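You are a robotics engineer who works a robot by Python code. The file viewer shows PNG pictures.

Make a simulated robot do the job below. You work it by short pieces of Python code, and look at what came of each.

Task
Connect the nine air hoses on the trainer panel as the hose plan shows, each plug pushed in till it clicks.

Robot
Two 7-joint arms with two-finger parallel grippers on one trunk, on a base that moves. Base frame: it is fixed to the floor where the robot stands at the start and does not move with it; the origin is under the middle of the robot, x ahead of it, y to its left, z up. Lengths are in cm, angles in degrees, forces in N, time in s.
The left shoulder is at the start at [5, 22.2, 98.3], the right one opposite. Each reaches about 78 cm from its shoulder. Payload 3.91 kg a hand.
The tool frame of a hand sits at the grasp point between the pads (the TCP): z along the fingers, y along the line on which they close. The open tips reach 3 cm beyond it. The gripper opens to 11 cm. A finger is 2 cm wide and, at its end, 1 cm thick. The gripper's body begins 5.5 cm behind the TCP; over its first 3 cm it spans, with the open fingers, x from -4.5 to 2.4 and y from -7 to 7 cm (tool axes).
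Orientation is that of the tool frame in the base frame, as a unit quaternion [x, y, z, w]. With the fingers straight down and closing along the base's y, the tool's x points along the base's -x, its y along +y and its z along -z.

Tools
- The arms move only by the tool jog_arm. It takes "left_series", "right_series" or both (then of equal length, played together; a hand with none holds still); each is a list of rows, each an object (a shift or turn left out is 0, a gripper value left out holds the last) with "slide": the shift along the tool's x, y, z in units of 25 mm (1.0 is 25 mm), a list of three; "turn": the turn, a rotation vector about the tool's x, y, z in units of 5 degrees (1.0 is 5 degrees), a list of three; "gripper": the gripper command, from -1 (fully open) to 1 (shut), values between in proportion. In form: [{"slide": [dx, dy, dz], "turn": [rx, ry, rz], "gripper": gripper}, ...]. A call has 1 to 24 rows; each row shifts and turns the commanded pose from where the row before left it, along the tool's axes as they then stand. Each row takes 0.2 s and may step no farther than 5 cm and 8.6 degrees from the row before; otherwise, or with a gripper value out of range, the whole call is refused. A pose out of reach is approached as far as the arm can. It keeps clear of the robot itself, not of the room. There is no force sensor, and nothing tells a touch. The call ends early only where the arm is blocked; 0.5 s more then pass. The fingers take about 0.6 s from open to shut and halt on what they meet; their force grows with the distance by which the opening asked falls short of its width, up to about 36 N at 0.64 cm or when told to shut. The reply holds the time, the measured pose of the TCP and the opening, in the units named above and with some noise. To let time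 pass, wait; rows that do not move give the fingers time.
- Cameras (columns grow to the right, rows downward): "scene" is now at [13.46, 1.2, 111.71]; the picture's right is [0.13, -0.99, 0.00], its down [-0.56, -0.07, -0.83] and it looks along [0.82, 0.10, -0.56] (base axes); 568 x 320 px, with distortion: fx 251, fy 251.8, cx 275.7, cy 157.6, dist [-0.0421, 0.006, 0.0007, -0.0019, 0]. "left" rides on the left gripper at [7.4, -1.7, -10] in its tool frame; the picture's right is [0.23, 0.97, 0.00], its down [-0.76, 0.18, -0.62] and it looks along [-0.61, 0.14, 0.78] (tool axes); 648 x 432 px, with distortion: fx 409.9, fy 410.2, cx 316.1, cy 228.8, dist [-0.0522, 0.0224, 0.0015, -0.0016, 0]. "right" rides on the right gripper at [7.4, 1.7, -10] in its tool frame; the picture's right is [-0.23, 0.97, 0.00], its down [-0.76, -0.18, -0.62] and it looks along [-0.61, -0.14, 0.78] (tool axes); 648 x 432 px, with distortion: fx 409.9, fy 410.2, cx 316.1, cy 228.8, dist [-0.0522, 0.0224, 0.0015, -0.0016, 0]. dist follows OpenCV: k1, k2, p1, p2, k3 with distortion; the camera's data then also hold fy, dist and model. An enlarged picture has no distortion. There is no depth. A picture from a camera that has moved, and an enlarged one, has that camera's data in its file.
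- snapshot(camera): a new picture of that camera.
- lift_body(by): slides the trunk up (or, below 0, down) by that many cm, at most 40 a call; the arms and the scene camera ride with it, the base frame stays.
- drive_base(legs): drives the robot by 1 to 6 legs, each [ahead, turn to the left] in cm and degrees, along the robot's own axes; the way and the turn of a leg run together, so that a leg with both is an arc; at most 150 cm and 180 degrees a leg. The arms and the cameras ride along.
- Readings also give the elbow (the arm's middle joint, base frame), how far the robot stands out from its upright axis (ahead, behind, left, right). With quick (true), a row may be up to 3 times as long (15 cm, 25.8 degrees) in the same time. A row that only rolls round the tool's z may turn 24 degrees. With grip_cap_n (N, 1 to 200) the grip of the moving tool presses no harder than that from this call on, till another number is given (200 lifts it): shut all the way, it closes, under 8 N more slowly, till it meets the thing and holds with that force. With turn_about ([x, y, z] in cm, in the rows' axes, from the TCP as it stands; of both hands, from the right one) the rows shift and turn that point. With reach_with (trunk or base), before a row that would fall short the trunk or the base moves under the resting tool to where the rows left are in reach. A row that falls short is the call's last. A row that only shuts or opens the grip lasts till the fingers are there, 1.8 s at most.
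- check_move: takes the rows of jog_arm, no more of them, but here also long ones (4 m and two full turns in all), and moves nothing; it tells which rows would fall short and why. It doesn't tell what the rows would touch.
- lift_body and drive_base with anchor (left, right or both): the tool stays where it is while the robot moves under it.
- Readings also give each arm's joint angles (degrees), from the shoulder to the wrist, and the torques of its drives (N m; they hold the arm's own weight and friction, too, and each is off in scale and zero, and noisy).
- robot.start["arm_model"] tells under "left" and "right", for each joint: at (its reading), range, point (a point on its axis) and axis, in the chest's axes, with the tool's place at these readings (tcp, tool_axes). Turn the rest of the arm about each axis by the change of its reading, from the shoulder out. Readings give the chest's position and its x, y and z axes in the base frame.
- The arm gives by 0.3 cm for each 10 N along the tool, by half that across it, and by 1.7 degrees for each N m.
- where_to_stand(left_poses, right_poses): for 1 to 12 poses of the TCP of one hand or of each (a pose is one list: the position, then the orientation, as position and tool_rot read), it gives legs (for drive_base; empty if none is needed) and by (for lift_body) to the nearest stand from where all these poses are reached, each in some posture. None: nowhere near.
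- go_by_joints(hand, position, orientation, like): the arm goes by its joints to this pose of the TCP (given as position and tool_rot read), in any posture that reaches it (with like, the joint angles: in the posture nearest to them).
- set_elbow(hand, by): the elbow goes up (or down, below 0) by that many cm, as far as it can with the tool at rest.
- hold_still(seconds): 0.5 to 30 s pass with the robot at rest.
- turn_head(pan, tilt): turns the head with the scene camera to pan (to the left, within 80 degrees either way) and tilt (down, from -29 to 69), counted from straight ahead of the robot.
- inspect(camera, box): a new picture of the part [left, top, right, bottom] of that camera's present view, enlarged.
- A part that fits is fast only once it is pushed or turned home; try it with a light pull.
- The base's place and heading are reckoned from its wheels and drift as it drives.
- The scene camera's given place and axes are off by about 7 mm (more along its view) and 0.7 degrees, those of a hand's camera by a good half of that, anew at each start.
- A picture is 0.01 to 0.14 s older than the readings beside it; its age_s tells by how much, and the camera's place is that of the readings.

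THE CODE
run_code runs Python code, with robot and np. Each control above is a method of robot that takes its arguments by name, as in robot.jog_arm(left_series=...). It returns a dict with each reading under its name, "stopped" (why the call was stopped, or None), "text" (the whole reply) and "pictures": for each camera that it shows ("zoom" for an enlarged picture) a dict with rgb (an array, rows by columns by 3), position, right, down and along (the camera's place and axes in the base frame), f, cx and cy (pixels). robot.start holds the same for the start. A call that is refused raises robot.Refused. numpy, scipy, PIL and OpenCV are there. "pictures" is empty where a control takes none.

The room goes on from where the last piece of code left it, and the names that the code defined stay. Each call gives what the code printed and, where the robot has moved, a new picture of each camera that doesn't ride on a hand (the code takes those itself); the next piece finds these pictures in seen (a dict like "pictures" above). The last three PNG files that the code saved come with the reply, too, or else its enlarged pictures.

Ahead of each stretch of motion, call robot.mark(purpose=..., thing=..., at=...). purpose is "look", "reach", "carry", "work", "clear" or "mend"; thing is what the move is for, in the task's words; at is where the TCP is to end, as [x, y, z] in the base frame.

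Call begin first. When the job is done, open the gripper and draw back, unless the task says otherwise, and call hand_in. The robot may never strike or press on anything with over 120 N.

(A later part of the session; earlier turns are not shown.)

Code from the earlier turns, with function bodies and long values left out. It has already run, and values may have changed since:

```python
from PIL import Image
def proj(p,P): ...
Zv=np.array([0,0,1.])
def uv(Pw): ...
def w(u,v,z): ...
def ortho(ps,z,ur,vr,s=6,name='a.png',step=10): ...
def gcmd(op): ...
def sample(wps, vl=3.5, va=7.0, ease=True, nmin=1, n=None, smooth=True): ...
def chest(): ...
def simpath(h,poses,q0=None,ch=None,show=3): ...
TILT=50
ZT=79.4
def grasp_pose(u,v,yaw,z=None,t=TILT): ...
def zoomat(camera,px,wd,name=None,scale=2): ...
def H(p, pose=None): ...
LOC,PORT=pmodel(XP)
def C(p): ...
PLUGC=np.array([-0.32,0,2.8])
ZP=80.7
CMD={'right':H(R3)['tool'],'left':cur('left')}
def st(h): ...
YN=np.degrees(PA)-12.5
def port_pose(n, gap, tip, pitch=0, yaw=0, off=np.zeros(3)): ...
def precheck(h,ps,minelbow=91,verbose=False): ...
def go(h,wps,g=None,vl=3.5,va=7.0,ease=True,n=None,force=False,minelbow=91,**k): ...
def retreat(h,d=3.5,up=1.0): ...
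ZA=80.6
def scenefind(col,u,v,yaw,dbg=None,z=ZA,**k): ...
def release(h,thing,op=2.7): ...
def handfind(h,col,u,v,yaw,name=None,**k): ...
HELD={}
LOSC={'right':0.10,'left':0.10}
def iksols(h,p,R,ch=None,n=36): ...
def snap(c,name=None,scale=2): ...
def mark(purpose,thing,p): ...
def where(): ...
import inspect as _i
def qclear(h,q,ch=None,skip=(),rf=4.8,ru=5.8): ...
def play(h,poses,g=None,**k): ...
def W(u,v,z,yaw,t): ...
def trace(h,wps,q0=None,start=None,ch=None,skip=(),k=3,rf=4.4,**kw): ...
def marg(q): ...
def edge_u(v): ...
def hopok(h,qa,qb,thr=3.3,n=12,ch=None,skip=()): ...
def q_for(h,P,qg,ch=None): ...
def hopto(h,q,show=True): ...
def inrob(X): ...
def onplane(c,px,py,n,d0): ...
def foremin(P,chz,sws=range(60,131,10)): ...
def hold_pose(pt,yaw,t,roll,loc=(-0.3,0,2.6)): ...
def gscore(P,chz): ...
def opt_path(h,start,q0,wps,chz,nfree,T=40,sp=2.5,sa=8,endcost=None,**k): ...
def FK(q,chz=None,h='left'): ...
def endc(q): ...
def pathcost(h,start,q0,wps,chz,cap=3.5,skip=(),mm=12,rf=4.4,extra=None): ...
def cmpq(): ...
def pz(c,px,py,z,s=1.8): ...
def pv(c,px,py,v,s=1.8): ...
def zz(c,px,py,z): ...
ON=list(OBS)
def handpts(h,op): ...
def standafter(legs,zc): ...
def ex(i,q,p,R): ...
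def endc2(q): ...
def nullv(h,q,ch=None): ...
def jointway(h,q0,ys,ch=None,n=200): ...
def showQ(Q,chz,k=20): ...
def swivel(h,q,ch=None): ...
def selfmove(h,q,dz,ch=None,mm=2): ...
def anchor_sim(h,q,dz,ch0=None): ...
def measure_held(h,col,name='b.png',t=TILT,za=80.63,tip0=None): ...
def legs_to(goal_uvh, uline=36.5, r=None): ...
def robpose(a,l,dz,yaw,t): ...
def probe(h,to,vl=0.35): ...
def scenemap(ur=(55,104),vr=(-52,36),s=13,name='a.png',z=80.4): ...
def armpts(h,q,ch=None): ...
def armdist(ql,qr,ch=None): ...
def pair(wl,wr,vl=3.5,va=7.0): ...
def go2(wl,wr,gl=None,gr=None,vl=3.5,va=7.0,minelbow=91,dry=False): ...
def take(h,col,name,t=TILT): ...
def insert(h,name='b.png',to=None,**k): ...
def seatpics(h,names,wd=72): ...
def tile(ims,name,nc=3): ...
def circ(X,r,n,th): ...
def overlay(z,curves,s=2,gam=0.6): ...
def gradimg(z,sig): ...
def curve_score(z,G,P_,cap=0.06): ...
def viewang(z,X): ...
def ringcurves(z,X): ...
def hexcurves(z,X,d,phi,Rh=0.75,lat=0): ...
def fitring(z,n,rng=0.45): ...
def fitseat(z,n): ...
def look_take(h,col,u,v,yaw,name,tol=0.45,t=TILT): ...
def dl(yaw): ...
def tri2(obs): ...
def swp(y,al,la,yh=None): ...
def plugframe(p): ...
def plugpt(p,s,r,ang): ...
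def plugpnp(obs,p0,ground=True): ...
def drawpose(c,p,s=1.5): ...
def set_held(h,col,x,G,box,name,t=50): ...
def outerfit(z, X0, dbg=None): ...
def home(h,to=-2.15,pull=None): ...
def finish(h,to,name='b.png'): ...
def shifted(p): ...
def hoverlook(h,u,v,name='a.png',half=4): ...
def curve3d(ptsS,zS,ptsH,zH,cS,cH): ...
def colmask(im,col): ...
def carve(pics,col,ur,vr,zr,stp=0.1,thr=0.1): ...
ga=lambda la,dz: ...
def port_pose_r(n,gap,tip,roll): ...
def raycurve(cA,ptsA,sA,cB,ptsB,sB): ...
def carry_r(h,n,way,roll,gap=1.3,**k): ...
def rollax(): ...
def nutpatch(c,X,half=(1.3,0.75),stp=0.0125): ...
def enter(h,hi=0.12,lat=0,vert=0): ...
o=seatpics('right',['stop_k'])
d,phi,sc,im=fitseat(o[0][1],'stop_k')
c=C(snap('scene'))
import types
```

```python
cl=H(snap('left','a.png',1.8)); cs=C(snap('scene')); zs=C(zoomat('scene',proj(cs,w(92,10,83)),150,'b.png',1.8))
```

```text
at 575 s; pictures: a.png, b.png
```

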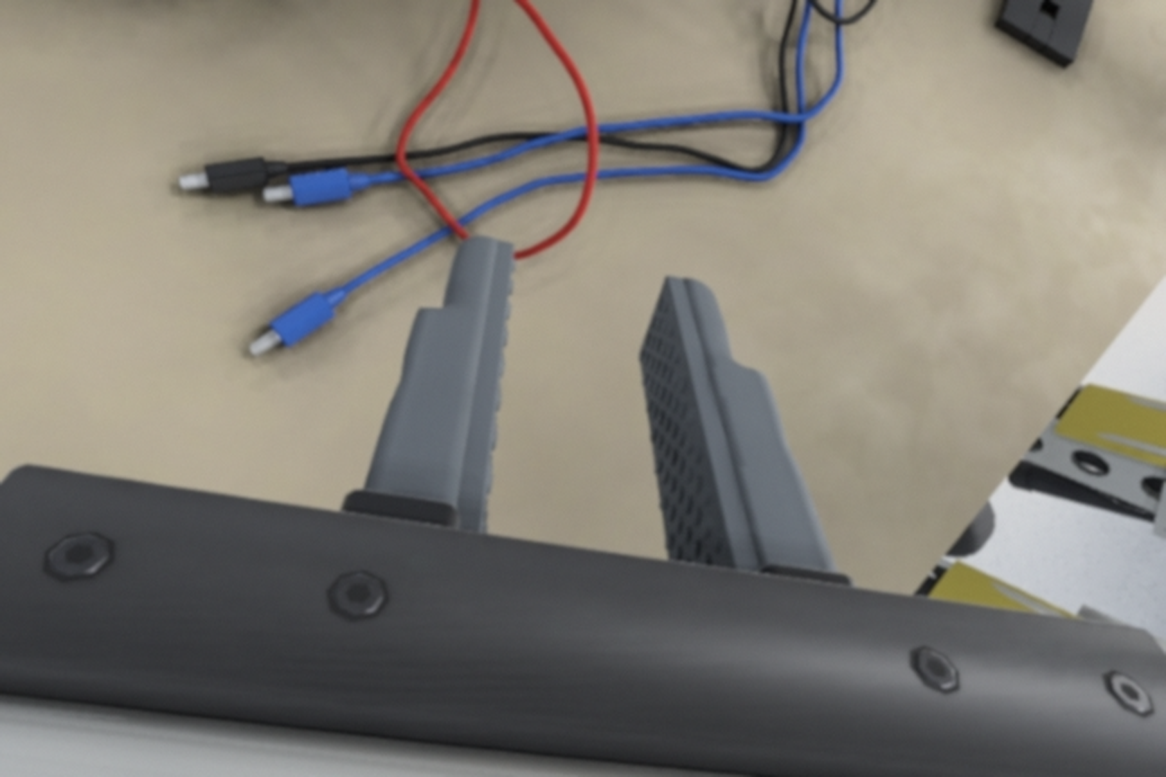

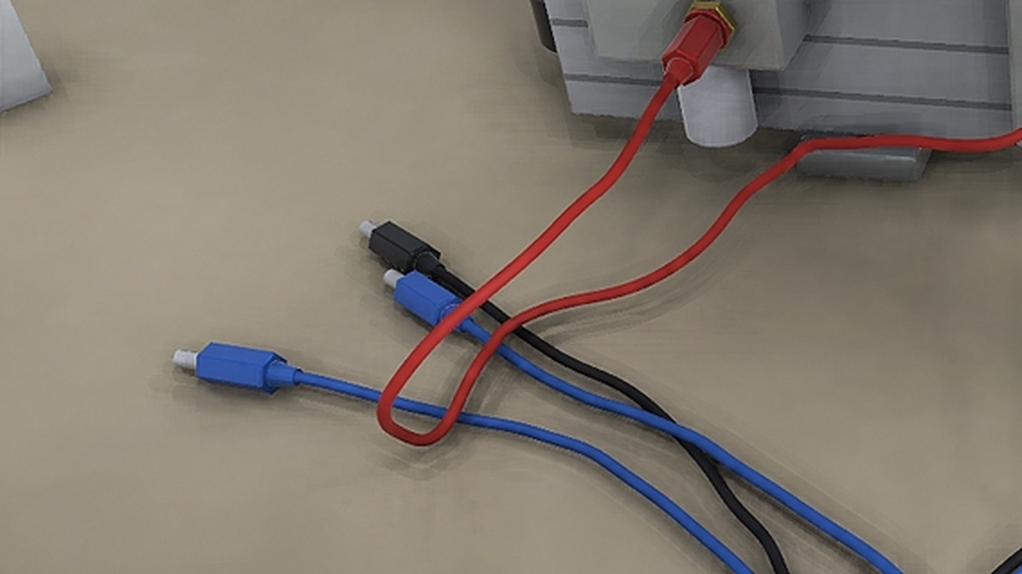

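```python
g,S=carve([cl,zs],'red',(80,100),(-4,16),(80,92),0.15)
from scipy.ndimage import label, maximum_filter
m=(S>0.08)
P=g[m]; print(len(P))
for u0 in np.arange(82,98,1.0):
    Q=P[(P[:,0]>=u0)&(P[:,0]<u0+0.5)]
    if len(Q)==0: continue
    from scipy.cluster.hierarchy import fclusterdata
    lab=fclusterdata(Q,0.6,criterion='distance') if len(Q)>1 else np.ones(1)
    print(u0,[ (Q[lab==l].mean(0).round(1).tolist(),int((lab==l).sum())) for l in np.unique(lab)])
print(scenefind('blue',94.5,15,50)); print(scenefind('blue',90,20,85)); print(scenefind('black',97.5,17.5,52))
print(ON)
```

```text
5000
82.0 [([82.4, -1.3, 80.5], 5), ([82.1, 7.4, 91.6], 3)]
83.0 [([83.2, -0.8, 80.5], 39), ([83.3, 8.1, 91.0], 32)]
84.0 [([84.2, 0.1, 80.6], 46), ([84.2, 7.5, 89.6], 58), ([84.3, 5.9, 87.4], 5), ([84.3, 6.5, 88.2], 6)]
85.0 [([85.2, 1.0, 80.4], 35), ([85.2, 5.4, 85.9], 44)]
86.0 [([86.4, 9.6, 89.2], 16), ([86.3, 2.1, 80.8], 100), ([86.2, 5.6, 84.8], 12)]
87.0 [([87.4, 3.1, 80.7], 2), ([87.2, 10.0, 88.4], 18)]
88.0 [([88.2, 10.9, 87.6], 30), ([88.4, 5.6, 82.4], 3)]
89.0 [([89.2, 5.5, 81.0], 133), ([89.3, 11.3, 86.2], 94), ([89.5, 9.6, 84.4], 1)]
90.0 [([90.2, 6.3, 80.5], 63), ([90.2, 10.0, 83.4], 20), ([90.2, 11.5, 84.9], 87), ([90.3, 13.2, 86.1], 16), ([90.4, 8.7, 82.1], 1)]
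91.0 [([91.3, 12.9, 84.6], 124), ([91.1, 11.4, 83.4], 5), ([91.2, 8.9, 80.9], 110), ([91.3, 10.7, 82.5], 38)]
92.0 [([92.2, 10.0, 80.5], 89), ([92.4, 11.5, 81.6], 17), ([92.2, 13.2, 83.6], 233)]
93.0 [([93.2, 13.9, 82.8], 190), ([93.2, 11.1, 80.1], 17), ([93.2, 11.9, 80.8], 36)]
94.0 [([94.2, 12.6, 80.1], 26), ([94.3, 14.8, 82.1], 246)]
95.0 [([95.2, 15.1, 81.2], 329)]
96.0 [([96.2, 15.6, 80.5], 118)]
97.0 [([97.1, 15.9, 80.0], 1)]
(array([95.96, 15.58, 57.  ]), 0.5205249786376953)
(array([89.06, 18.74, 78.  ]), 0.1064358577132225)
(array([96.72, 16.8 , 58.  ]), 0.8016262054443359)
['panel', 'plan', 'press', 'pusher', 'lift', 'stopper', 'valves', 'table', 'bench', 'wall', 'bin', 'blocks', 'block', 'armpart', 'baseplate', 'post', 'cup', 'ring', 'footL', 'tool', 'pins', 'wallL', 'airunit', 'rod1', 'rod2', 'rodbase', 'postL']
at 575 s; pictures: 1788_zoom.png, 1790_zoom.png, 1792_zoom.png
```

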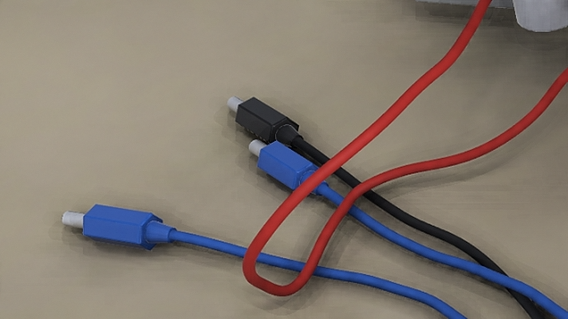

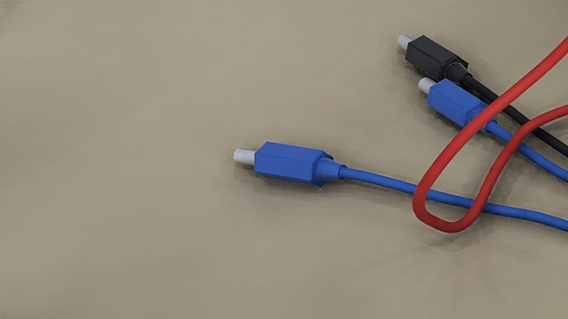

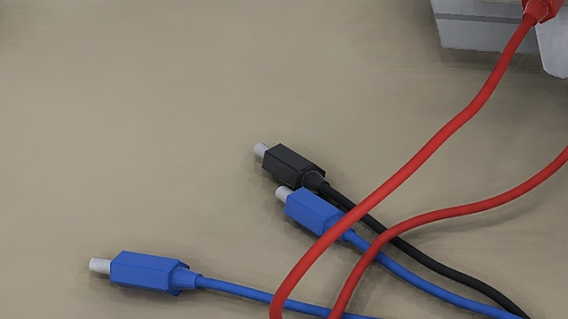

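```python
_cm0=colmask
def colmask(rgb,col):
    if col=='red':
        r=rgb.astype(float); return (r[...,0]>r[...,1]*1.6+10)&(r[...,0]>r[...,2]*1.6+10)
    return _cm0(rgb,col)
g,S=carve([cl,zs],'red',(78,100),(-4,16),(80,92),0.15)
m=(S>0.08); P=g[m]; print(len(P))
for u0 in np.arange(80,98,1.0):
    Q=P[(P[:,0]>=u0)&(P[:,0]<u0+0.5)]
    if len(Q)==0: continue
    lab=fclusterdata(Q,0.6,criterion='distance') if len(Q)>1 else np.ones(1)
    print(u0,[ (Q[lab==l].mean(0).round(1).tolist(),int((lab==l).sum())) for l in np.unique(lab)])
s=1.8
print('L2 tip',tri2([(cl,(266,194),s),(zs,(388,277),s)]),'neck',tri2([(cl,(368,179),s),(zs,(468,324),s)]))
print('K tip',tri2([(cl,(181,182),s),(zs,(363,227),s)]),'neck',tri2([(cl,(286,167),s),(zs,(443,272),s)]))
print('L1 tip',tri2([(cl,(253,351),s),(zs,(176,358),s)]),'neck',tri2([(cl,(343,292),s),(zs,(299,377),s)]))
ortho([cl],80.62,(82,104),(0,26),36,'a.png',2)
```

```text
1537
83.0 [([83.4, 9.5, 86.2], 18)]
84.0 [([84.2, 10.3, 83.5], 91), ([84.2, 7.7, 85.8], 29), ([84.2, 7.9, 87.7], 20)]
85.0 [([85.2, 6.6, 87.0], 25), ([85.2, 7.0, 88.2], 17)]
86.0 [([86.2, 5.7, 87.0], 11), ([86.2, 6.4, 88.5], 9)]
87.0 [([87.2, 12.1, 82.9], 14), ([87.2, 5.0, 86.6], 17), ([87.2, 6.0, 88.6], 11)]
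88.0 [([88.2, 12.0, 82.8], 14), ([88.2, 11.3, 80.6], 11), ([88.2, 4.4, 86.2], 7), ([88.2, 5.7, 88.6], 8)]
89.0 [([89.3, 11.8, 82.9], 14), ([89.2, 11.3, 80.8], 17), ([89.3, 3.9, 85.8], 10), ([89.3, 5.5, 88.6], 10)]
90.0 [([90.2, 11.8, 82.7], 20), ([90.2, 11.2, 81.0], 23), ([90.3, 3.6, 85.6], 14), ([90.2, 5.3, 88.6], 14)]
91.0 [([91.2, 11.6, 82.6], 19), ([91.2, 11.2, 80.9], 12), ([91.2, 3.2, 85.4], 10), ([91.1, 5.1, 88.4], 1)]
92.0 [([92.3, 3.0, 85.3], 13), ([92.3, 10.9, 81.1], 33), ([92.2, 9.0, 84.6], 169)]
93.0 [([93.3, 8.6, 81.6], 120)]
94.0 [([94.2, 4.8, 83.0], 47)]
L2 tip (array([95.14, 16.71, 80.73]), 0.04) neck (array([92.72, 12.68, 80.66]), 0.02)
K tip (array([98.09, 19.08, 80.74]), 0.01) neck (array([95.8 , 15.02, 80.48]), 0.06)
L1 tip (array([89.95, 22.09, 80.72]), 0.02) neck (array([89.37, 17.35, 80.65]), 0.05)
at 575 s; pictures: a.png
```

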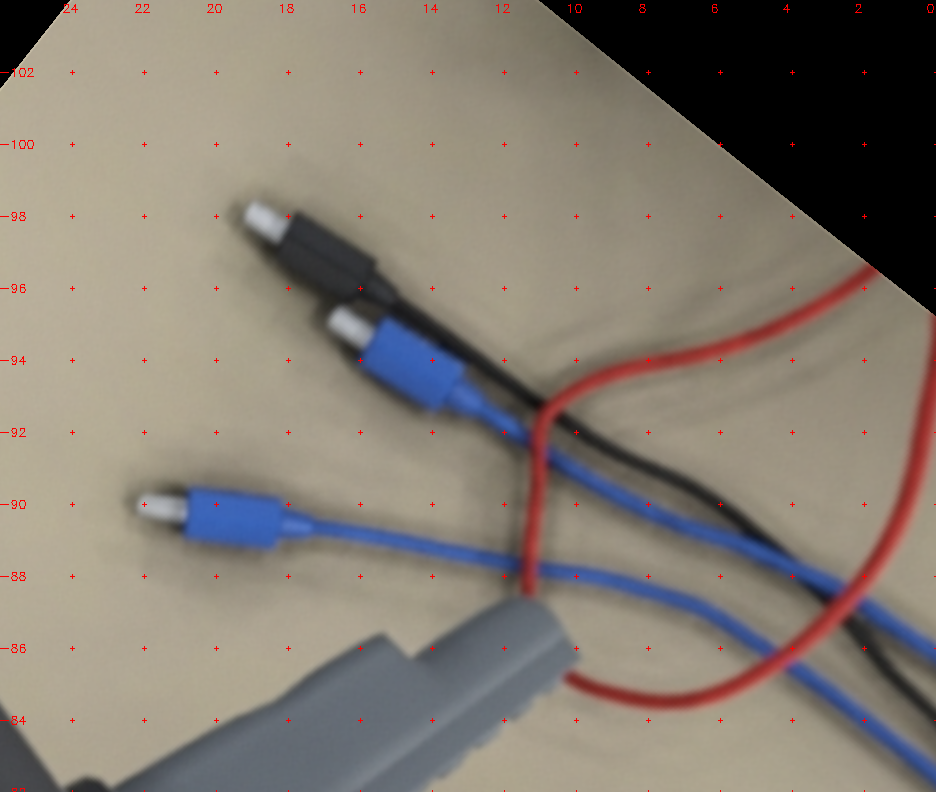

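```python
def cen(tip,neck):
    d=np.array(tip)-np.array(neck); y=np.degrees(np.arctan2(d[1],d[0])); d/=np.linalg.norm(d); return (*(np.array(tip)-2.6*d).round(2),round(y,1))
PL=dict(L2=cen((95.14,16.71),(92.72,12.68)),K=cen((98.09,19.08),(95.8,15.02)),L1=cen((89.95,22.09),(89.37,17.35)))
print(PL, uv(CMD['left'][0]))
for k,(u_,v_,y_) in PL.items():
    P_=grasp_pose(u_,v_,y_,ZP,50); print(k,uv(P_[0]))
    for sw,q,m,E in iksols('left',*P_,n=18):
        if m>3 and E[2]>88: print('  ',sw,q.round(),round(m),uv(E).round(),qclear('left',q,skip=('table',)))
u_,v_,y_=PL['L2']; P_=grasp_pose(u_,v_,y_,ZP,50)
trace('left',[W(86,17,98,0,50),(P_[0]+5*Zv,P_[1]),P_],skip=('table',))
```

```text
{'L2': (np.float64(93.8), np.float64(14.48), np.float64(59.0)), 'K': (np.float64(96.81), np.float64(16.82), np.float64(60.6)), 'L1': (np.float64(89.63), np.float64(19.51), np.float64(83.0))} [ 78.  19. 102.]
L2 [92.8  12.82 82.74]
   60.0 [  56.   30.  -56.   84.    8. -106.  -90.] 9 [63. 19. 91.] (np.float64(2.581296953910461), ('fore', 'baseplate'))
   80.0 [  71.   35.  -79.   84.   26. -102.  -77.] 13 [65. 21. 97.] (np.float64(4.254078774597559), ('hand', 'valves'))
   80.0 [  71.   35.  -79.   84. -154.  102.  103.] 10 [65. 21. 97.] (np.float64(4.256403158163238), ('hand', 'valves'))
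   100.0 [  87.   35. -104.   84.   43.  -94.  -66.] 21 [ 66.  20. 103.] (np.float64(4.254550013147053), ('hand', 'valves'))
   100.0 [  87.   35. -104.   84. -137.   94.  114.] 21 [ 66.  20. 103.] (np.float64(4.25439195987407), ('hand', 'valves'))
   120.0 [ 101.   29. -126.   84.   57.  -84.  -57.] 21 [ 67.  18. 108.] (np.float64(4.25506997099022), ('hand', 'valves'))
   120.0 [ 101.   29. -126.   84. -123.   84.  123.] 21 [ 67.  18. 108.] (np.float64(4.25316440597544), ('hand', 'valves'))
K [95.86 15.13 82.74]
   60.0 [  60.   28.  -56.   73.    8. -100.  -92.] 15 [64. 18. 92.] (np.float64(1.1459555920647233), ('hand', 'valves'))
   80.0 [ 72.  33. -79.  73.  26. -96. -81.] 19 [66. 20. 97.] (np.float64(1.1464343105560744), ('hand', 'valves'))
   80.0 [  72.   33.  -79.   73. -154.   96.   99.] 10 [66. 20. 97.] (np.float64(1.1508772644830998), ('hand', 'valves'))
   100.0 [  86.   33. -102.   73.   43.  -90.  -71.] 25 [ 67.  19. 102.] (np.float64(1.1468173290462005), ('hand', 'valves'))
   100.0 [  86.   33. -102.   73. -137.   90.  109.] 25 [ 67.  19. 102.] (np.float64(1.1491564820947389), ('hand', 'valves'))
   120.0 [  99.   28. -125.   73.   58.  -80.  -63.] 22 [ 67.  18. 107.] (np.float64(1.1471814479769478), ('hand', 'valves'))
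   120.0 [  99.   28. -125.   73. -122.   80.  117.] 22 [ 67.  18. 107.] (np.float64(1.1480820124142213), ('hand', 'valves'))
L1 [89.39 17.59 82.74]
   100.0 [  86.   36. -103.   77.   50. -105.  -54.] 10 [ 66.  21. 102.] (np.float64(6.325542265789882), ('hand', 'airunit'))
   100.0 [  86.   36. -103.   77. -130.  105.  126.] 10 [ 66.  21. 102.] (np.float64(6.329979899216623), ('hand', 'airunit'))
   120.0 [ 100.   30. -126.   77.   67.  -95.  -47.] 20 [ 67.  19. 108.] (np.float64(6.325310159838716), ('hand', 'airunit'))
   120.0 [ 100.   30. -126.   77. -113.   95.  133.] 20 [ 67.  19. 108.] (np.float64(6.328882333575179), ('hand', 'airunit'))
2 [ 81.  18. 101.] [ 87.  90. -69. 109. -70.  58. -18.] e 0.0 m 34 E [ 43.  35. 105.] 13.9 ('hand', 'baseplate')
5 [ 84.  18. 100.] [ 86.  86. -71. 116. -99.  56.  19.] e 0.0 m 27 E [ 45.  35. 105.] 13.1 ('hand', 'baseplate')
8 [87. 17. 97.] [  85.   75.  -74.  118. -124.   68.   53.] e 0.0 m 26 E [ 50.  34. 104.] 12.0 ('hand', 'airunit')
11 [90. 15. 95.] [  83.   59.  -77.  110. -139.   86.   76.] e 0.0 m 24 E [ 58.  30. 103.] 8.3 ('hand', 'airunit')
14 [92. 13. 91.] [  81.   44.  -80.   96. -146.  100.   93.] e 0.0 m 15 E [ 63.  24. 101.] 5.6 ('hand', 'airunit')
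17 [93. 13. 84.] [  75.   36.  -83.   85. -150.  102.  104.] e 0.0 m 13 E [65. 21. 98.] 4.2 ('hand', 'valves')
18 [93. 13. 83.] [  74.   36.  -84.   84. -151.  101.  105.] e 0.0 m 13 E [65. 21. 98.] 4.2 ('hand', 'valves')
worst (np.float64(4.2), ('hand', 'valves'), 16) maxerr 0.01 n 19
at 575 s; pictures: none, as the robot has not moved
```

```python
print(PLUGC,TILT,ZT,ZA,ZP); print({k:uv(v).round(1) for k,v in PORT.items()})
print(LOSC)
```

```text
[-0.32  0.    2.8 ] 50 79.4 80.6 80.7
{'press_b': array([101.5,   9.1, 107.3]), 'press_k': array([100.8,  -5.3, 107.3]), 'pusher_b': array([ 99.9, -23.5, 107.3]), 'pusher_k': array([ 99.2, -38. , 107.3]), 'stop_b': array([101.2,   3.6,  99.2]), 'stop_k': array([100.5, -10.9,  99.2]), 'lift_b': array([ 99.6, -28.5,  99.2]), 'lift_k': array([ 99. , -43. ,  99.2]), 'air': array([100.9,   5.3,  88. ]), 'p': array([100.4,  -8.2,  87.9]), 'v1k': array([100.1, -15.4,  85.5]), 'v1b': array([100.2, -13. ,  90.1]), 'v2k': array([ 99.8, -21.4,  85.5]), 'v2b': array([ 99.9, -19. ,  90.1]), 'v3k': array([ 99.5, -27.4,  85.5]), 'v3b': array([ 99.6, -25. ,  90.1]), 'v4k': array([ 99.2, -33.4,  85.5]), 'v4b': array([ 99.3, -31. ,  90.1])}
{'right': 0.1, 'left': 0.1}
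at 575 s; pictures: none, as the robot has not moved
```

```python
def hf(N0,yaw,x,y,z=ZP,t=50):
    # grasp pose whose virtual plug centre is at (x,y) in the planar frame (N0,yaw)
    c,s=np.cos(np.radians(yaw)),np.sin(np.radians(yaw)); return grasp_pose(N0[0]+c*x-s*y,N0[1]+s*x+c*y,yaw,z,t)
REDP=np.array([w(*p) for p in [(100.5,5.3,88),(99,5.3,88),(97.5,5.3,88),(96,5.2,88.1),(94,5.1,88.3),(91.2,5.1,88.4),(89.3,5.5,88.6),(87.2,6,88.6),(85.2,7,88.2),(84.2,7.9,87.7),(83.4,9.5,86.2),(84.2,10.3,83.5),(86,11,81.5)]])
def reddist(P,h='left'):
    X=(REDP-P[0])@P[1]; lo=np.array([-4.5,-5.8,-12]); hi=np.array([2.5,5.8,-5.5]); d=np.maximum(lo-X,X-hi)
    return (np.linalg.norm(np.maximum(d,0),axis=1)+np.minimum(d.max(1),0)).round(1)
NK=(95.8,15.0); yk=20
A0=hf(NK,yk,3.0,3.9-2.3); A1=hf(NK,yk,4.0,0.35-1.45); A2=hf(NK,yk,2.0,0)
for P_ in (A0,A1,A2): print(uv(P_[0]),reddist(P_))
wr=[retreat('right',4,1.5),W(86,-17,108,0,50),W(76,-30,110,5,50)]
qr,_=trace('right',wr)
wl=[W(86,20,97,-10,50),(A0[0]+4*Zv-1.5*A0[1][:,2],A0[1])]
ql,_=trace('left',wl+[A0,A1,A2],skip=('table',))
pair(wl,wr)
tipl=HELD['left']['tip']; print(tipl)
for n in ('press_k','stop_b','press_b'):
    pp=port_pose(n,1.3,tipl); q,_=trace('left',[W(90,17,88,20,50),W(78,12,90,10,50),W(82,uv(pp[0])[1],uv(pp[0])[2],YN,50),pp,port_pose(n,-2,tipl)],q0=ql,start=A2,skip=('table',),k=4); print(n,armdist(q,qr))
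```

```text
[96.25 16.87 82.74] [7.  6.1 5.5 5.1 4.5 3.5 2.5 1.7 2.1 2.4 2.6 3.6 3.9]
[98.11 14.67 82.74] [4.2 3.3 2.8 2.4 1.8 0.8 0.5 1.9 2.9 3.4 3.6 4.3 4.6]
[95.86 15.02 82.74] [6.1 4.9 4.  3.5 2.9 1.9 0.9 0.4 1.3 1.5 1.7 3.  3.3]
2 [ 92. -12. 107.] [ 108.    1.  -86.   75. -122.   86.   75.] e 0.0 m 24 E [ 68. -38. 114.] 5.4 ('hand', 'press')
5 [ 84. -19. 108.] [ 110.   19.  -81.  103. -117.   93.   80.] e 0.0 m 21 E [ 66. -47. 115.] 12.6 ('hand', 'pusher')
8 [ 78. -27. 110.] [ 112.   37.  -75.  123. -109.   96.   78.] e 0.0 m 18 E [ 62. -56. 114.] 18.3 ('hand', 'pusher')
10 [ 76. -30. 110.] [ 112.   44.  -72.  128. -106.   96.   75.] e 0.0 m 15 E [ 60. -59. 114.] 19.9 ('upper', 'bench')
worst (np.float64(1.4), ('hand', 'stopper'), 0) maxerr 0.00 n 11
2 [ 80.  20. 101.] [ 86.  92. -70. 107. -67.  59. -23.] e 0.0 m 36 E [ 42.  35. 105.] 13.2 ('hand', 'baseplate')
5 [85. 20. 98.] [ 84.  87. -72. 112. -96.  52.  13.] e 0.0 m 32 E [ 44.  35. 105.] 11.5 ('hand', 'baseplate')
8 [91. 18. 93.] [  80.   71.  -76.  108. -129.   59.   51.] e 0.0 m 35 E [ 52.  33. 103.] 8.2 ('hand', 'baseplate')
11 [96. 17. 84.] [  73.   55.  -81.   94. -148.   64.   73.] e 0.0 m 16 E [59. 28. 99.] 4.4 ('hand', 'airunit')
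14 [96. 15. 83.] [  71.   53.  -82.   93. -150.   64.   76.] e 0.0 m 13 E [59. 28. 98.] 3.0 ('hand', 'airunit')
worst (np.float64(1.7), ('hand', 'airunit'), 13) maxerr 0.02 n 15
arm dist [22 23 23 24 26 28 30 31 32 33 34 35]
[ 1.2  -0.02  4.81]
3 [86. 17. 89.] [  74.   72.  -79.  120. -144.   71.   75.] e 0.0 m 19 E [ 52.  33. 102.] 4.9 ('hand', 'baseplate')
7 [78.  9. 92.] [  77.   73.  -77.  142. -140.   83.   79.] e 0.0 m 2 E [ 51.  33. 103.] 11.9 ('hand', 'baseplate')
11 [ 79.  -2. 106.] [  97.   45.  -66.  130. -119.  102.   76.] e 0.0 m 12 E [ 63.  25. 108.] 18.2 ('hand', 'press')
15 [ 87.  -5. 109.] [ 100.   36.  -67.  108. -121.   95.   64.] e 0.0 m 19 E [ 65.  21. 110.] 10.5 ('hand', 'press')
19 [ 98.  -5. 109.] [  99.   26.  -70.   79. -125.   82.   48.] e 0.0 m 33 E [ 68.  16. 110.] -0.7 ('hand', 'press')
worst (np.float64(-0.7), ('hand', 'press'), 19) maxerr 0.01 n 20
press_k 18.120578958270322
3 [86. 17. 89.] [  74.   71.  -79.  120. -144.   71.   75.] e 0.0 m 19 E [ 52.  33. 102.] 4.8 ('hand', 'baseplate')
7 [78.  9. 93.] [  78.   75.  -76.  141. -139.   80.   76.] e 0.0 m 3 E [ 51.  33. 103.] 11.7 ('hand', 'baseplate')
11 [ 84.   4. 101.] [  89.   58.  -70.  125. -124.   84.   62.] e 0.0 m 19 E [ 58.  29. 105.] 13.5 ('hand', 'stopper')
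15 [ 97.   4. 101.] [  90.   43.  -72.   92. -126.   72.   47.] e 0.0 m 38 E [ 64.  24. 105.] 0.1 ('hand', 'stopper')
16 [ 99.   4. 101.] [  90.   42.  -72.   89. -126.   71.   46.] e 0.0 m 38 E [ 64.  23. 105.] -0.7 ('hand', 'stopper')
worst (np.float64(-0.7), ('hand', 'stopper'), 16) maxerr 0.00 n 17
stop_b 25.75113700283094
3 [86. 16. 89.] [  74.   72.  -79.  121. -145.   72.   76.] e 0.0 m 19 E [ 52.  33. 102.] 5.2 ('hand', 'baseplate')
7 [78. 11. 94.] [  79.   78.  -75.  140. -135.   78.   73.] e 0.0 m 3 E [ 49.  34. 104.] 11.0 ('hand', 'baseplate')
11 [ 82.   9. 109.] [  98.   66.  -62.  122. -109.   88.   51.] e 0.0 m 22 E [ 54.  32. 107.] 16.1 ('hand', 'press')
15 [ 95.   9. 109.] [  97.   50.  -67.   91. -116.   79.   37.] e 0.0 m 36 E [ 61.  27. 108.] 2.7 ('hand', 'press')
17 [ 99.   9. 109.] [  97.   44.  -68.   80. -117.   76.   32.] e 0.0 m 39 E [ 63.  24. 108.] -0.7 ('hand', 'press')
worst (np.float64(-0.7), ('hand', 'press'), 17) maxerr 0.01 n 18
press_b 31.345549889033638
at 575 s; pictures: none, as the robot has not moved
```

```python
A0=hf(NK,yk,3.35,3.95-2.3)
wl=[W(86,20,97,-10,50),(A0[0]+3*Zv-1.5*A0[1][:,2],A0[1])]
mark('reach','V2 black hose plug',A0[0])
go2(wl,wr,gl=gcmd(4.6)); st('left'); st('right')
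zh=hoverlook('left',96.5,17,'a.png',5); snap('left','b.png',1.5)
```

```text
left cmd [95.48 16.64 86.71] dev [0.21 0.13 0.02] [-0.03  0.1  -0.15] op 4.57 q [  76.   56.  -82.   95. -145.   66.   72.] tq [11.91, 2.73, 5.27, 1.4, -0.65, -0.33, -0.14] t 577.8
right cmd [ 76. -30. 110.] dev [-0.01  0.03  0.14] [0.28 0.37 0.51] op 2.64 q [ 113.   45.  -72.  128. -105.   95.   76.] tq [12.12, -0.5, 3.36, -4.19, -0.7, -0.09, 0.08] t 577.8
at 578 s; pictures: scene, a.png, b.png
```

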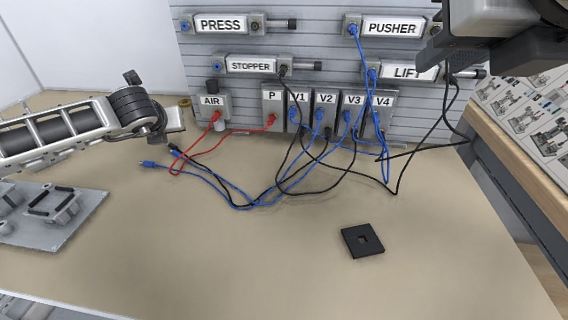

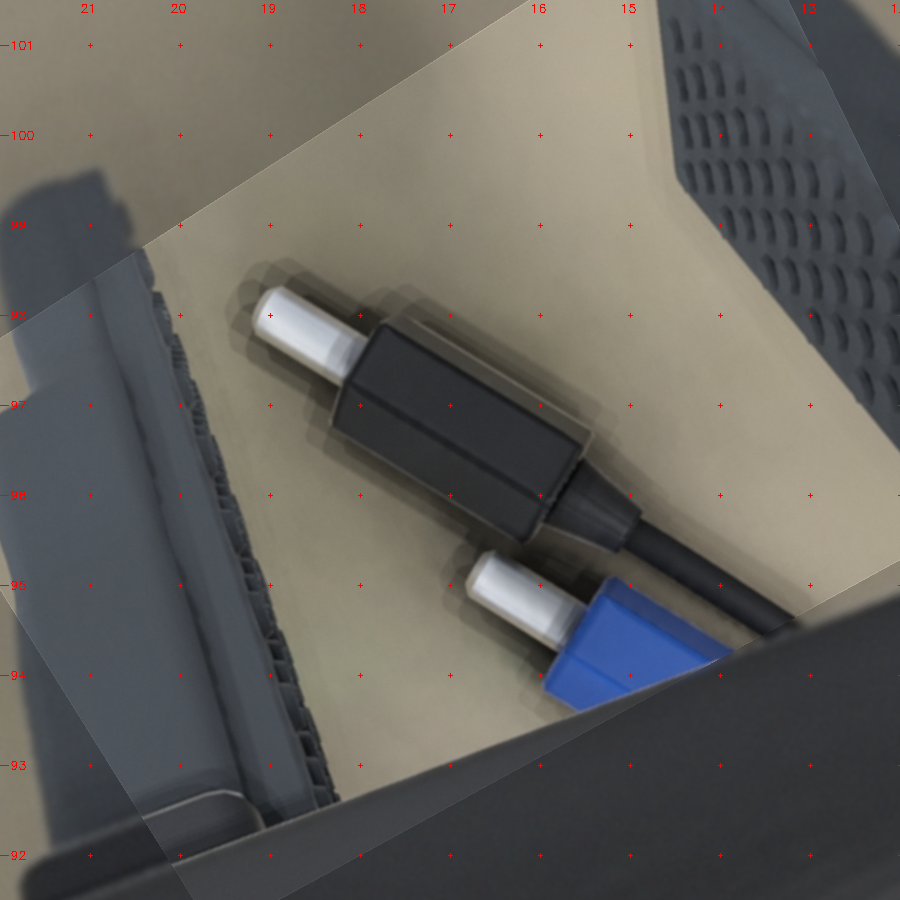

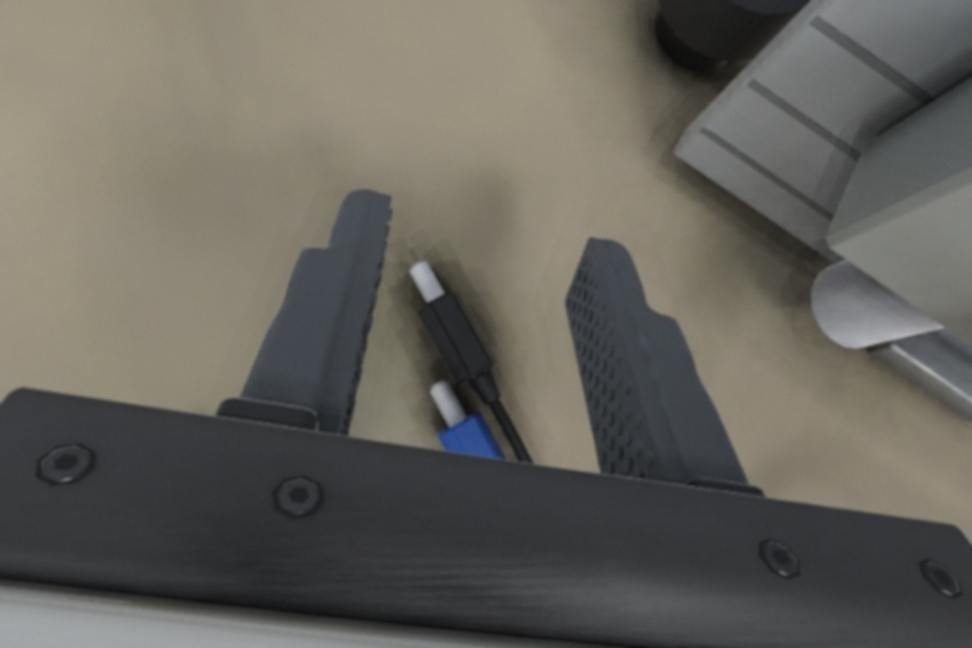

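```python
NK=(95.7,15.0)
A0=hf(NK,yk,3.35,3.95-2.3,ZP+0.05)
go('left',[A0],vl=2.0)
ths=[40,31,21,10,0,-3]; ops=[4.1,3.6,3.2,2.9,2.9,2.9]
ps=[hf(NK,yk,4.67*np.cos(np.radians(t_))-0.2,4.67*np.sin(np.radians(t_))+0.35*np.cos(np.radians(t_))-o_/2,ZP+0.05) for t_,o_ in zip(ths,ops)]
ps+=[hf(NK,yk,4.3,-0.2,ZP+0.05)]
mark('work','V2 black hose plug',ps[-1][0])
play('left',ps,[gcmd(o_) for o_ in ops+[2.9]]); st('left')
zh=hoverlook('left',97.5,16,'a.png',5); snap('left','b.png',1.5)
```

```text
left cmd [97.99 15.62 82.79] dev [0.   0.06 0.08] [ 0.03  0.15 -0.01] op 2.88 q [  74.   50.  -84.   87. -148.   61.   74.] tq [13.28, 2.35, 5.4, 0.74, -0.68, -0.32, -0.16] t 580.8
at 581 s; pictures: scene, a.png, b.png
```

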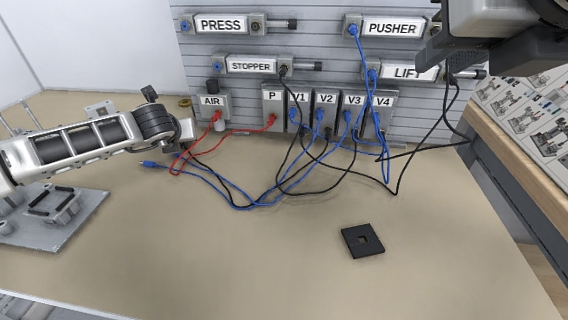

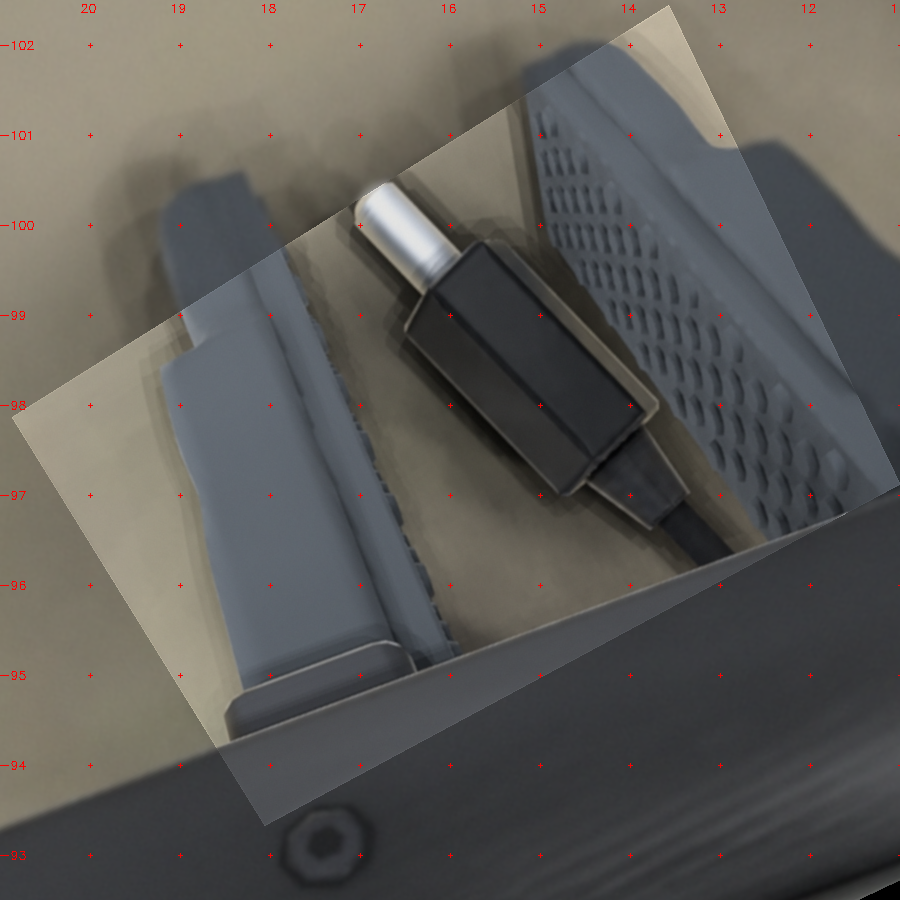

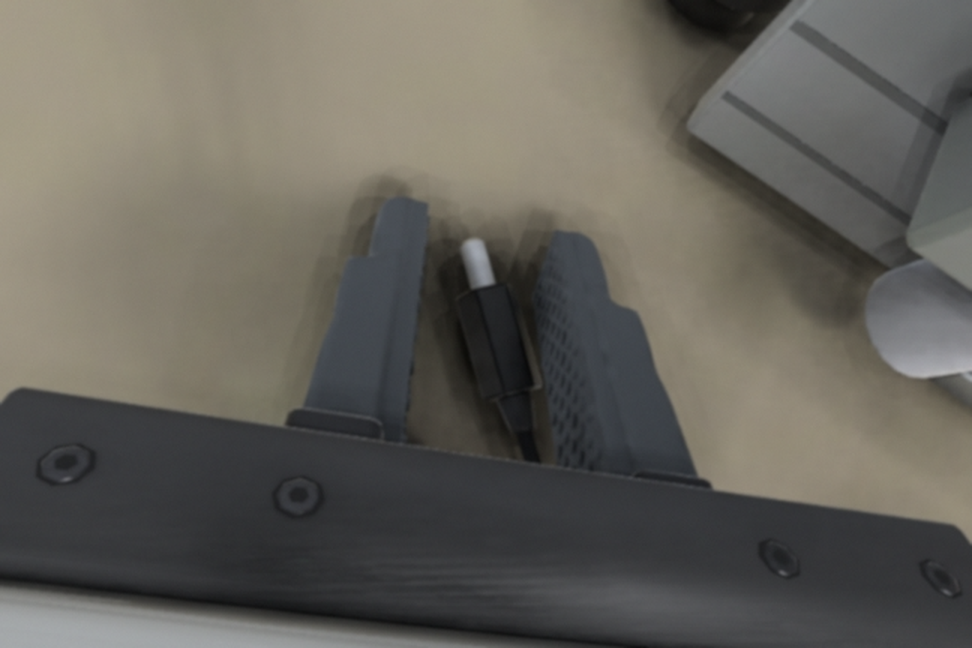

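```python
print(handfind('left','black',98.4,15.1,44))
G_=grasp_pose(98.33,15.05,29,ZP,50); print(reddist(G_))
mark('reach','V2 black hose plug',G_[0])
go('left',[G_],vl=1.2,va=5); st('left')
zh=hoverlook('left',98,15,'a.png',4); print(handfind('left','black',98.4,15.1,44))
```

```text
(array([98.22, 15.2 , 46.  ]), 0.7290728688240051)
[ 4.2  3.1  2.3  1.7  0.8 -0.6 -0.1  1.1  1.8  1.9  1.9  3.1  3.4]
left cmd [96.63 14.11 82.74] dev [0.1  0.05 0.08] [-0.07  0.14 -0.25] op 2.88 q [  73.   47.  -83.   89. -152.   73.   83.] tq [13.1, 1.66, 5.1, 0.74, -0.76, -0.09, -0.07] t 581.6
(array([98.22, 15.68, 18.  ]), 0.6599002480506897)
at 582 s; pictures: scene, a.png
```

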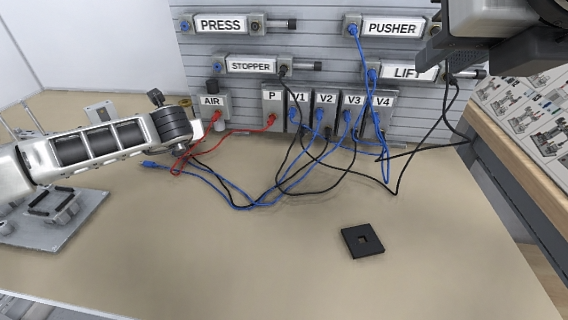

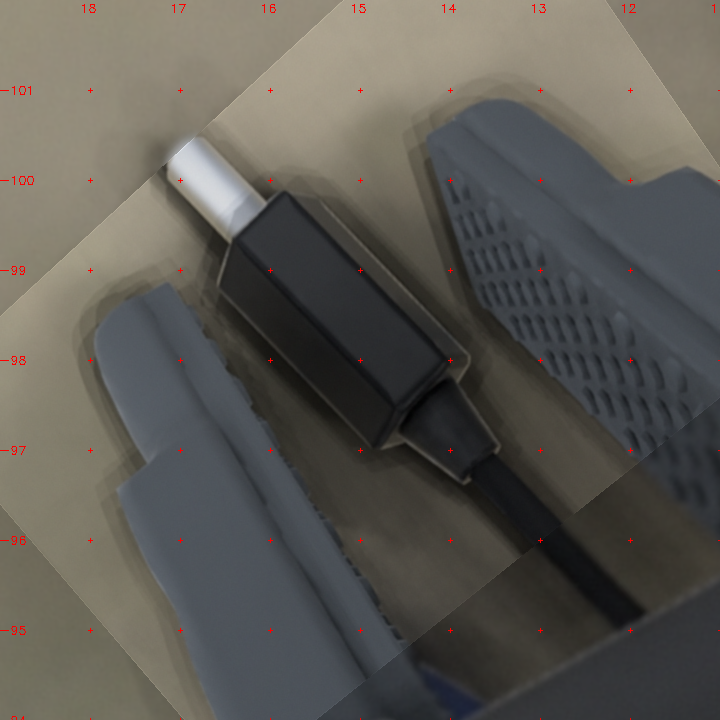

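```python
ok=take('left','black','V2 black hose'); print(ok,HELD['left']['tip'],HELD['left']['shift']); snap('left','a.png',1.5); st('left')
```

```text
opening 1.36
plug tip [ 1.3  -0.06  4.72] pitch 0.0 yaw -1.1 depth shift -0.19 med res 0.14 outl 0 / 27
prior [1.14 0.   4.85] z 82.92 82.74
True [ 1.26 -0.05  4.81] -0.18534674394058265
left cmd [96.63 14.11 82.74] dev [0.11 0.05 0.13] [-0.07  0.14 -0.25] op 1.36 q [  73.   47.  -83.   89. -152.   73.   83.] tq [12.58, 2.37, 4.39, 1.01, -0.54, 0.0, -0.08] t 582.2
at 582 s; pictures: scene, b.png, a.png
```

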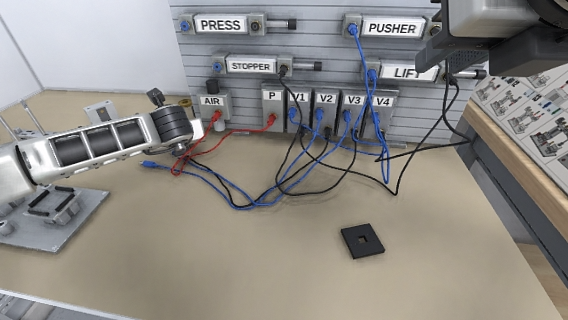

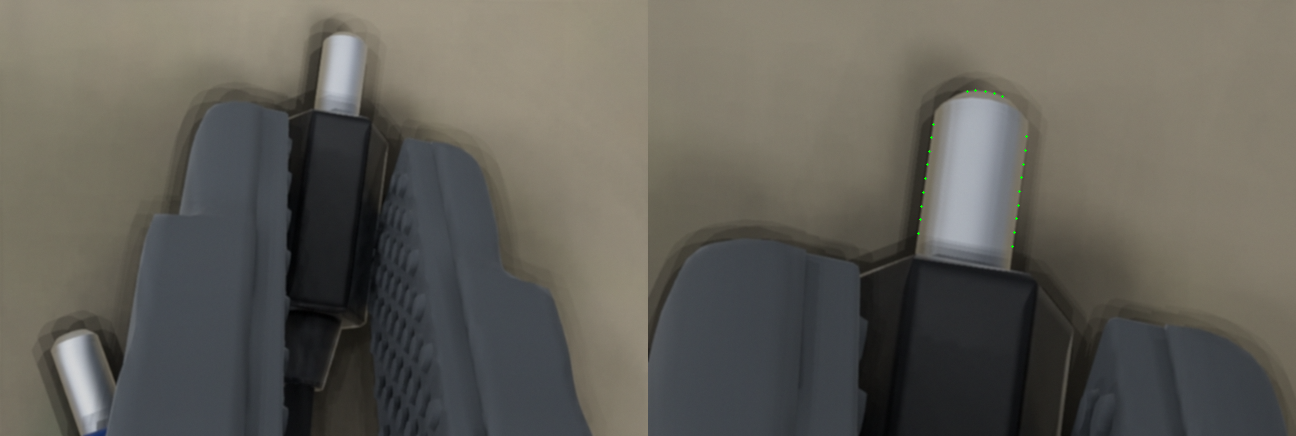

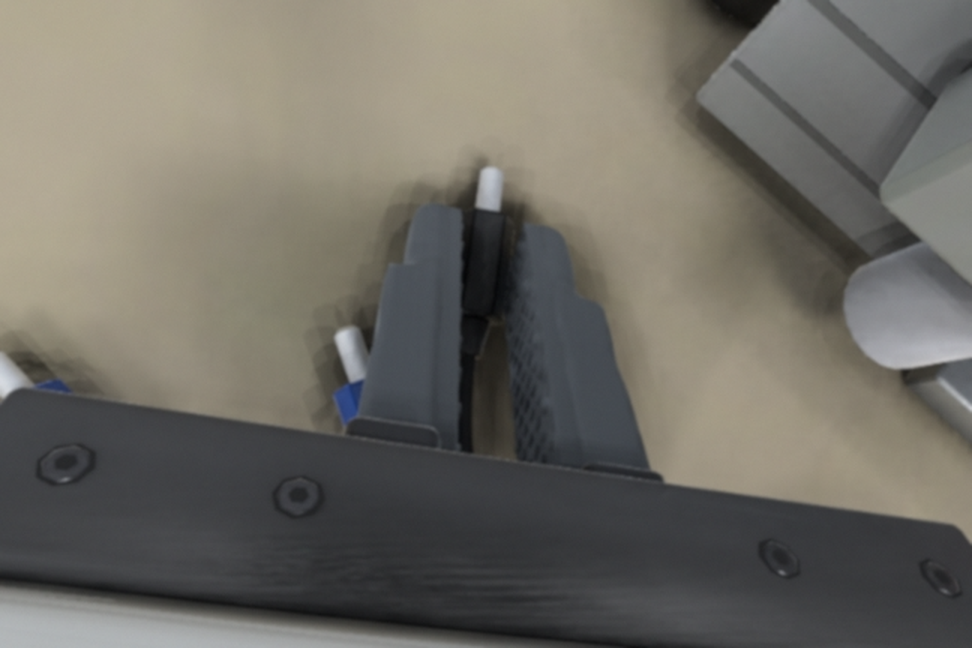

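```python
way=[W(96,15.5,85.5,32,50),W(92,19,88,38,50),W(85,20,89.5,42,50),W(79,15,91,35,50)]
trace('left',way,skip=('table',),k=2); print([reddist(P_).min() for P_ in sample([CMD['left']]+way)])
mark('carry','V2 black hose to PRESS',port_pose('press_k',1.3,HELD['left']['tip'])[0])
go('left',way,vl=3.0); st('left')
cs=C(snap('scene')); zs=C(zoomat('scene',proj(cs,w(86,5,83)),220,'a.png',2)); snap('left','b.png',1.5)
```

```text
1 [95. 17. 86.] [  76.   50.  -81.   93. -148.   79.   83.] e 0.0 m 15 E [ 61.  27. 100.] 4.5 ('hand', 'valves')
3 [90. 19. 89.] [  77.   59.  -80.  105. -147.   87.   87.] e 0.0 m 17 E [ 57.  30. 101.] 5.0 ('hand', 'baseplate')
5 [84. 20. 90.] [  76.   68.  -79.  119. -145.   93.   91.] e 0.0 m 18 E [ 54.  32. 102.] 3.1 ('hand', 'baseplate')
7 [80. 16. 91.] [  77.   69.  -79.  131. -144.   98.   94.] e 0.0 m 12 E [ 53.  32. 102.] 4.8 ('hand', 'baseplate')
8 [79. 15. 91.] [  77.   68.  -79.  133. -144.  100.   95.] e 0.0 m 10 E [ 53.  32. 102.] 5.8 ('hand', 'baseplate')
worst (np.float64(2.8), ('hand', 'airunit'), 0) maxerr 0.00 n 9
[np.float64(-0.7), np.float64(1.0), np.float64(2.8), np.float64(3.3), np.float64(3.3), np.float64(4.0), np.float64(5.6), np.float64(7.4), np.float64(8.3)]
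left cmd [79. 15. 91.] dev [0.18 0.08 0.24] [ 0.28  0.05 -0.22] op 1.36 q [  78.   68.  -78.  133. -143.  101.   95.] tq [8.98, 1.58, 4.32, 0.17, -0.76, 0.0, -0.1] t 584.6
at 585 s; pictures: scene, a.png, b.png
```

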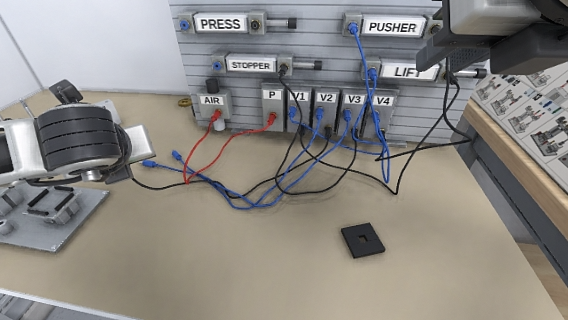

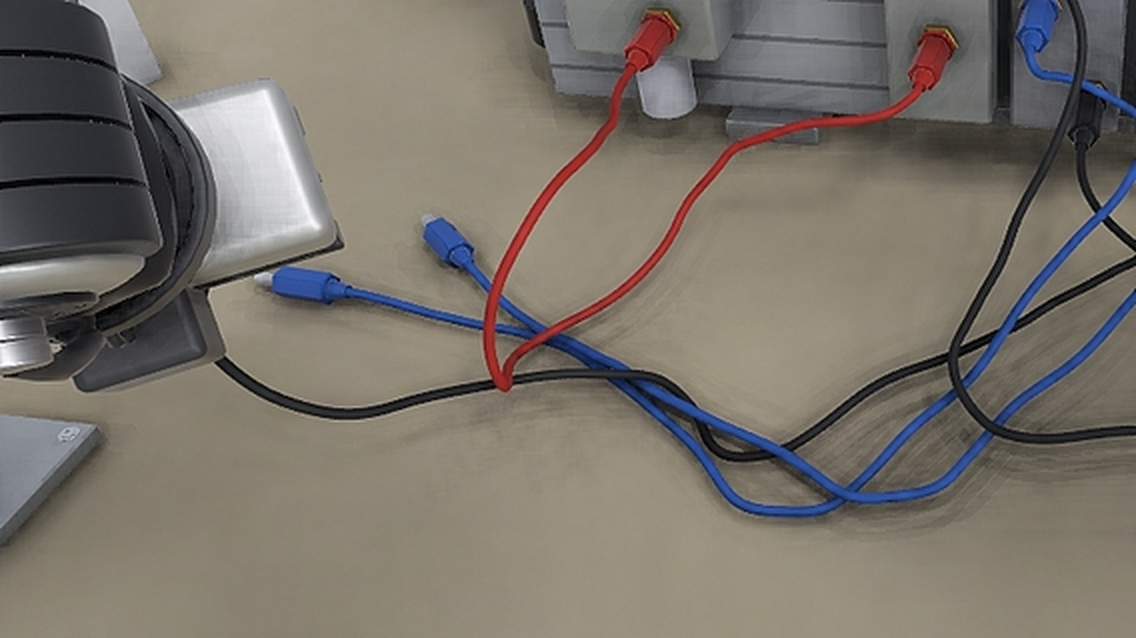

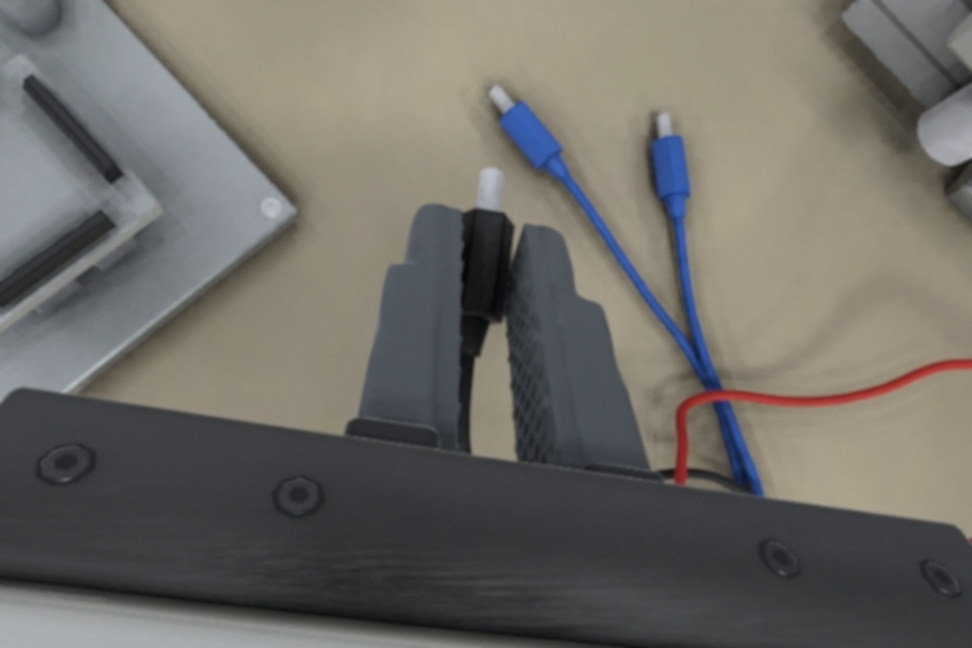

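```python
way=[W(75.5,12,90.5,40,50),W(75,5,92,38,50)]
trace('left',way,skip=('table',),k=1)
go('left',way,vl=3.0); st('left')
cs=C(snap('scene')); zs=C(zoomat('scene',proj(cs,w(86,3,83)),220,'a.png',2)); snap('left','b.png',1.5)
```

```text
0 [77. 14. 91.] [  77.   67.  -79.  137. -144.  105.   99.] e 0.0 m 7 E [ 54.  32. 102.] 6.5 ('hand', 'baseplate')
1 [75. 12. 91.] [  76.   61.  -79.  139. -143.  115.  106.] e 0.0 m 0 E [ 57.  30. 101.] 8.6 ('hand', 'baseplate')
2 [75.  9. 91.] [  91.   54.  -94.  140. -135.  115.  117.] e 0.0 m 0 E [ 60.  28. 104.] 11.6 ('hand', 'baseplate')
3 [75.  6. 92.] [  99.   48. -101.  139. -129.  114.  123.] e 0.0 m 1 E [ 62.  26. 107.] 14.1 ('hand', 'baseplate')
4 [75.  5. 92.] [  99.   45. -100.  138. -127.  115.  124.] e 0.0 m 0 E [ 63.  25. 108.] 15.5 ('hand', 'baseplate')
worst (np.float64(6.5), ('hand', 'baseplate'), 0) maxerr 0.00 n 5
left cmd [75.  5. 92.] dev [0.03 0.01 0.1 ] [ 0.26  0.15 -0.01] op 1.36 q [ 100.   45. -100.  137. -127.  115.  124.] tq [9.61, 0.09, 4.14, 0.11, -0.63, 0.33, -0.09] t 586.3
at 586 s; pictures: scene, a.png, b.png
```

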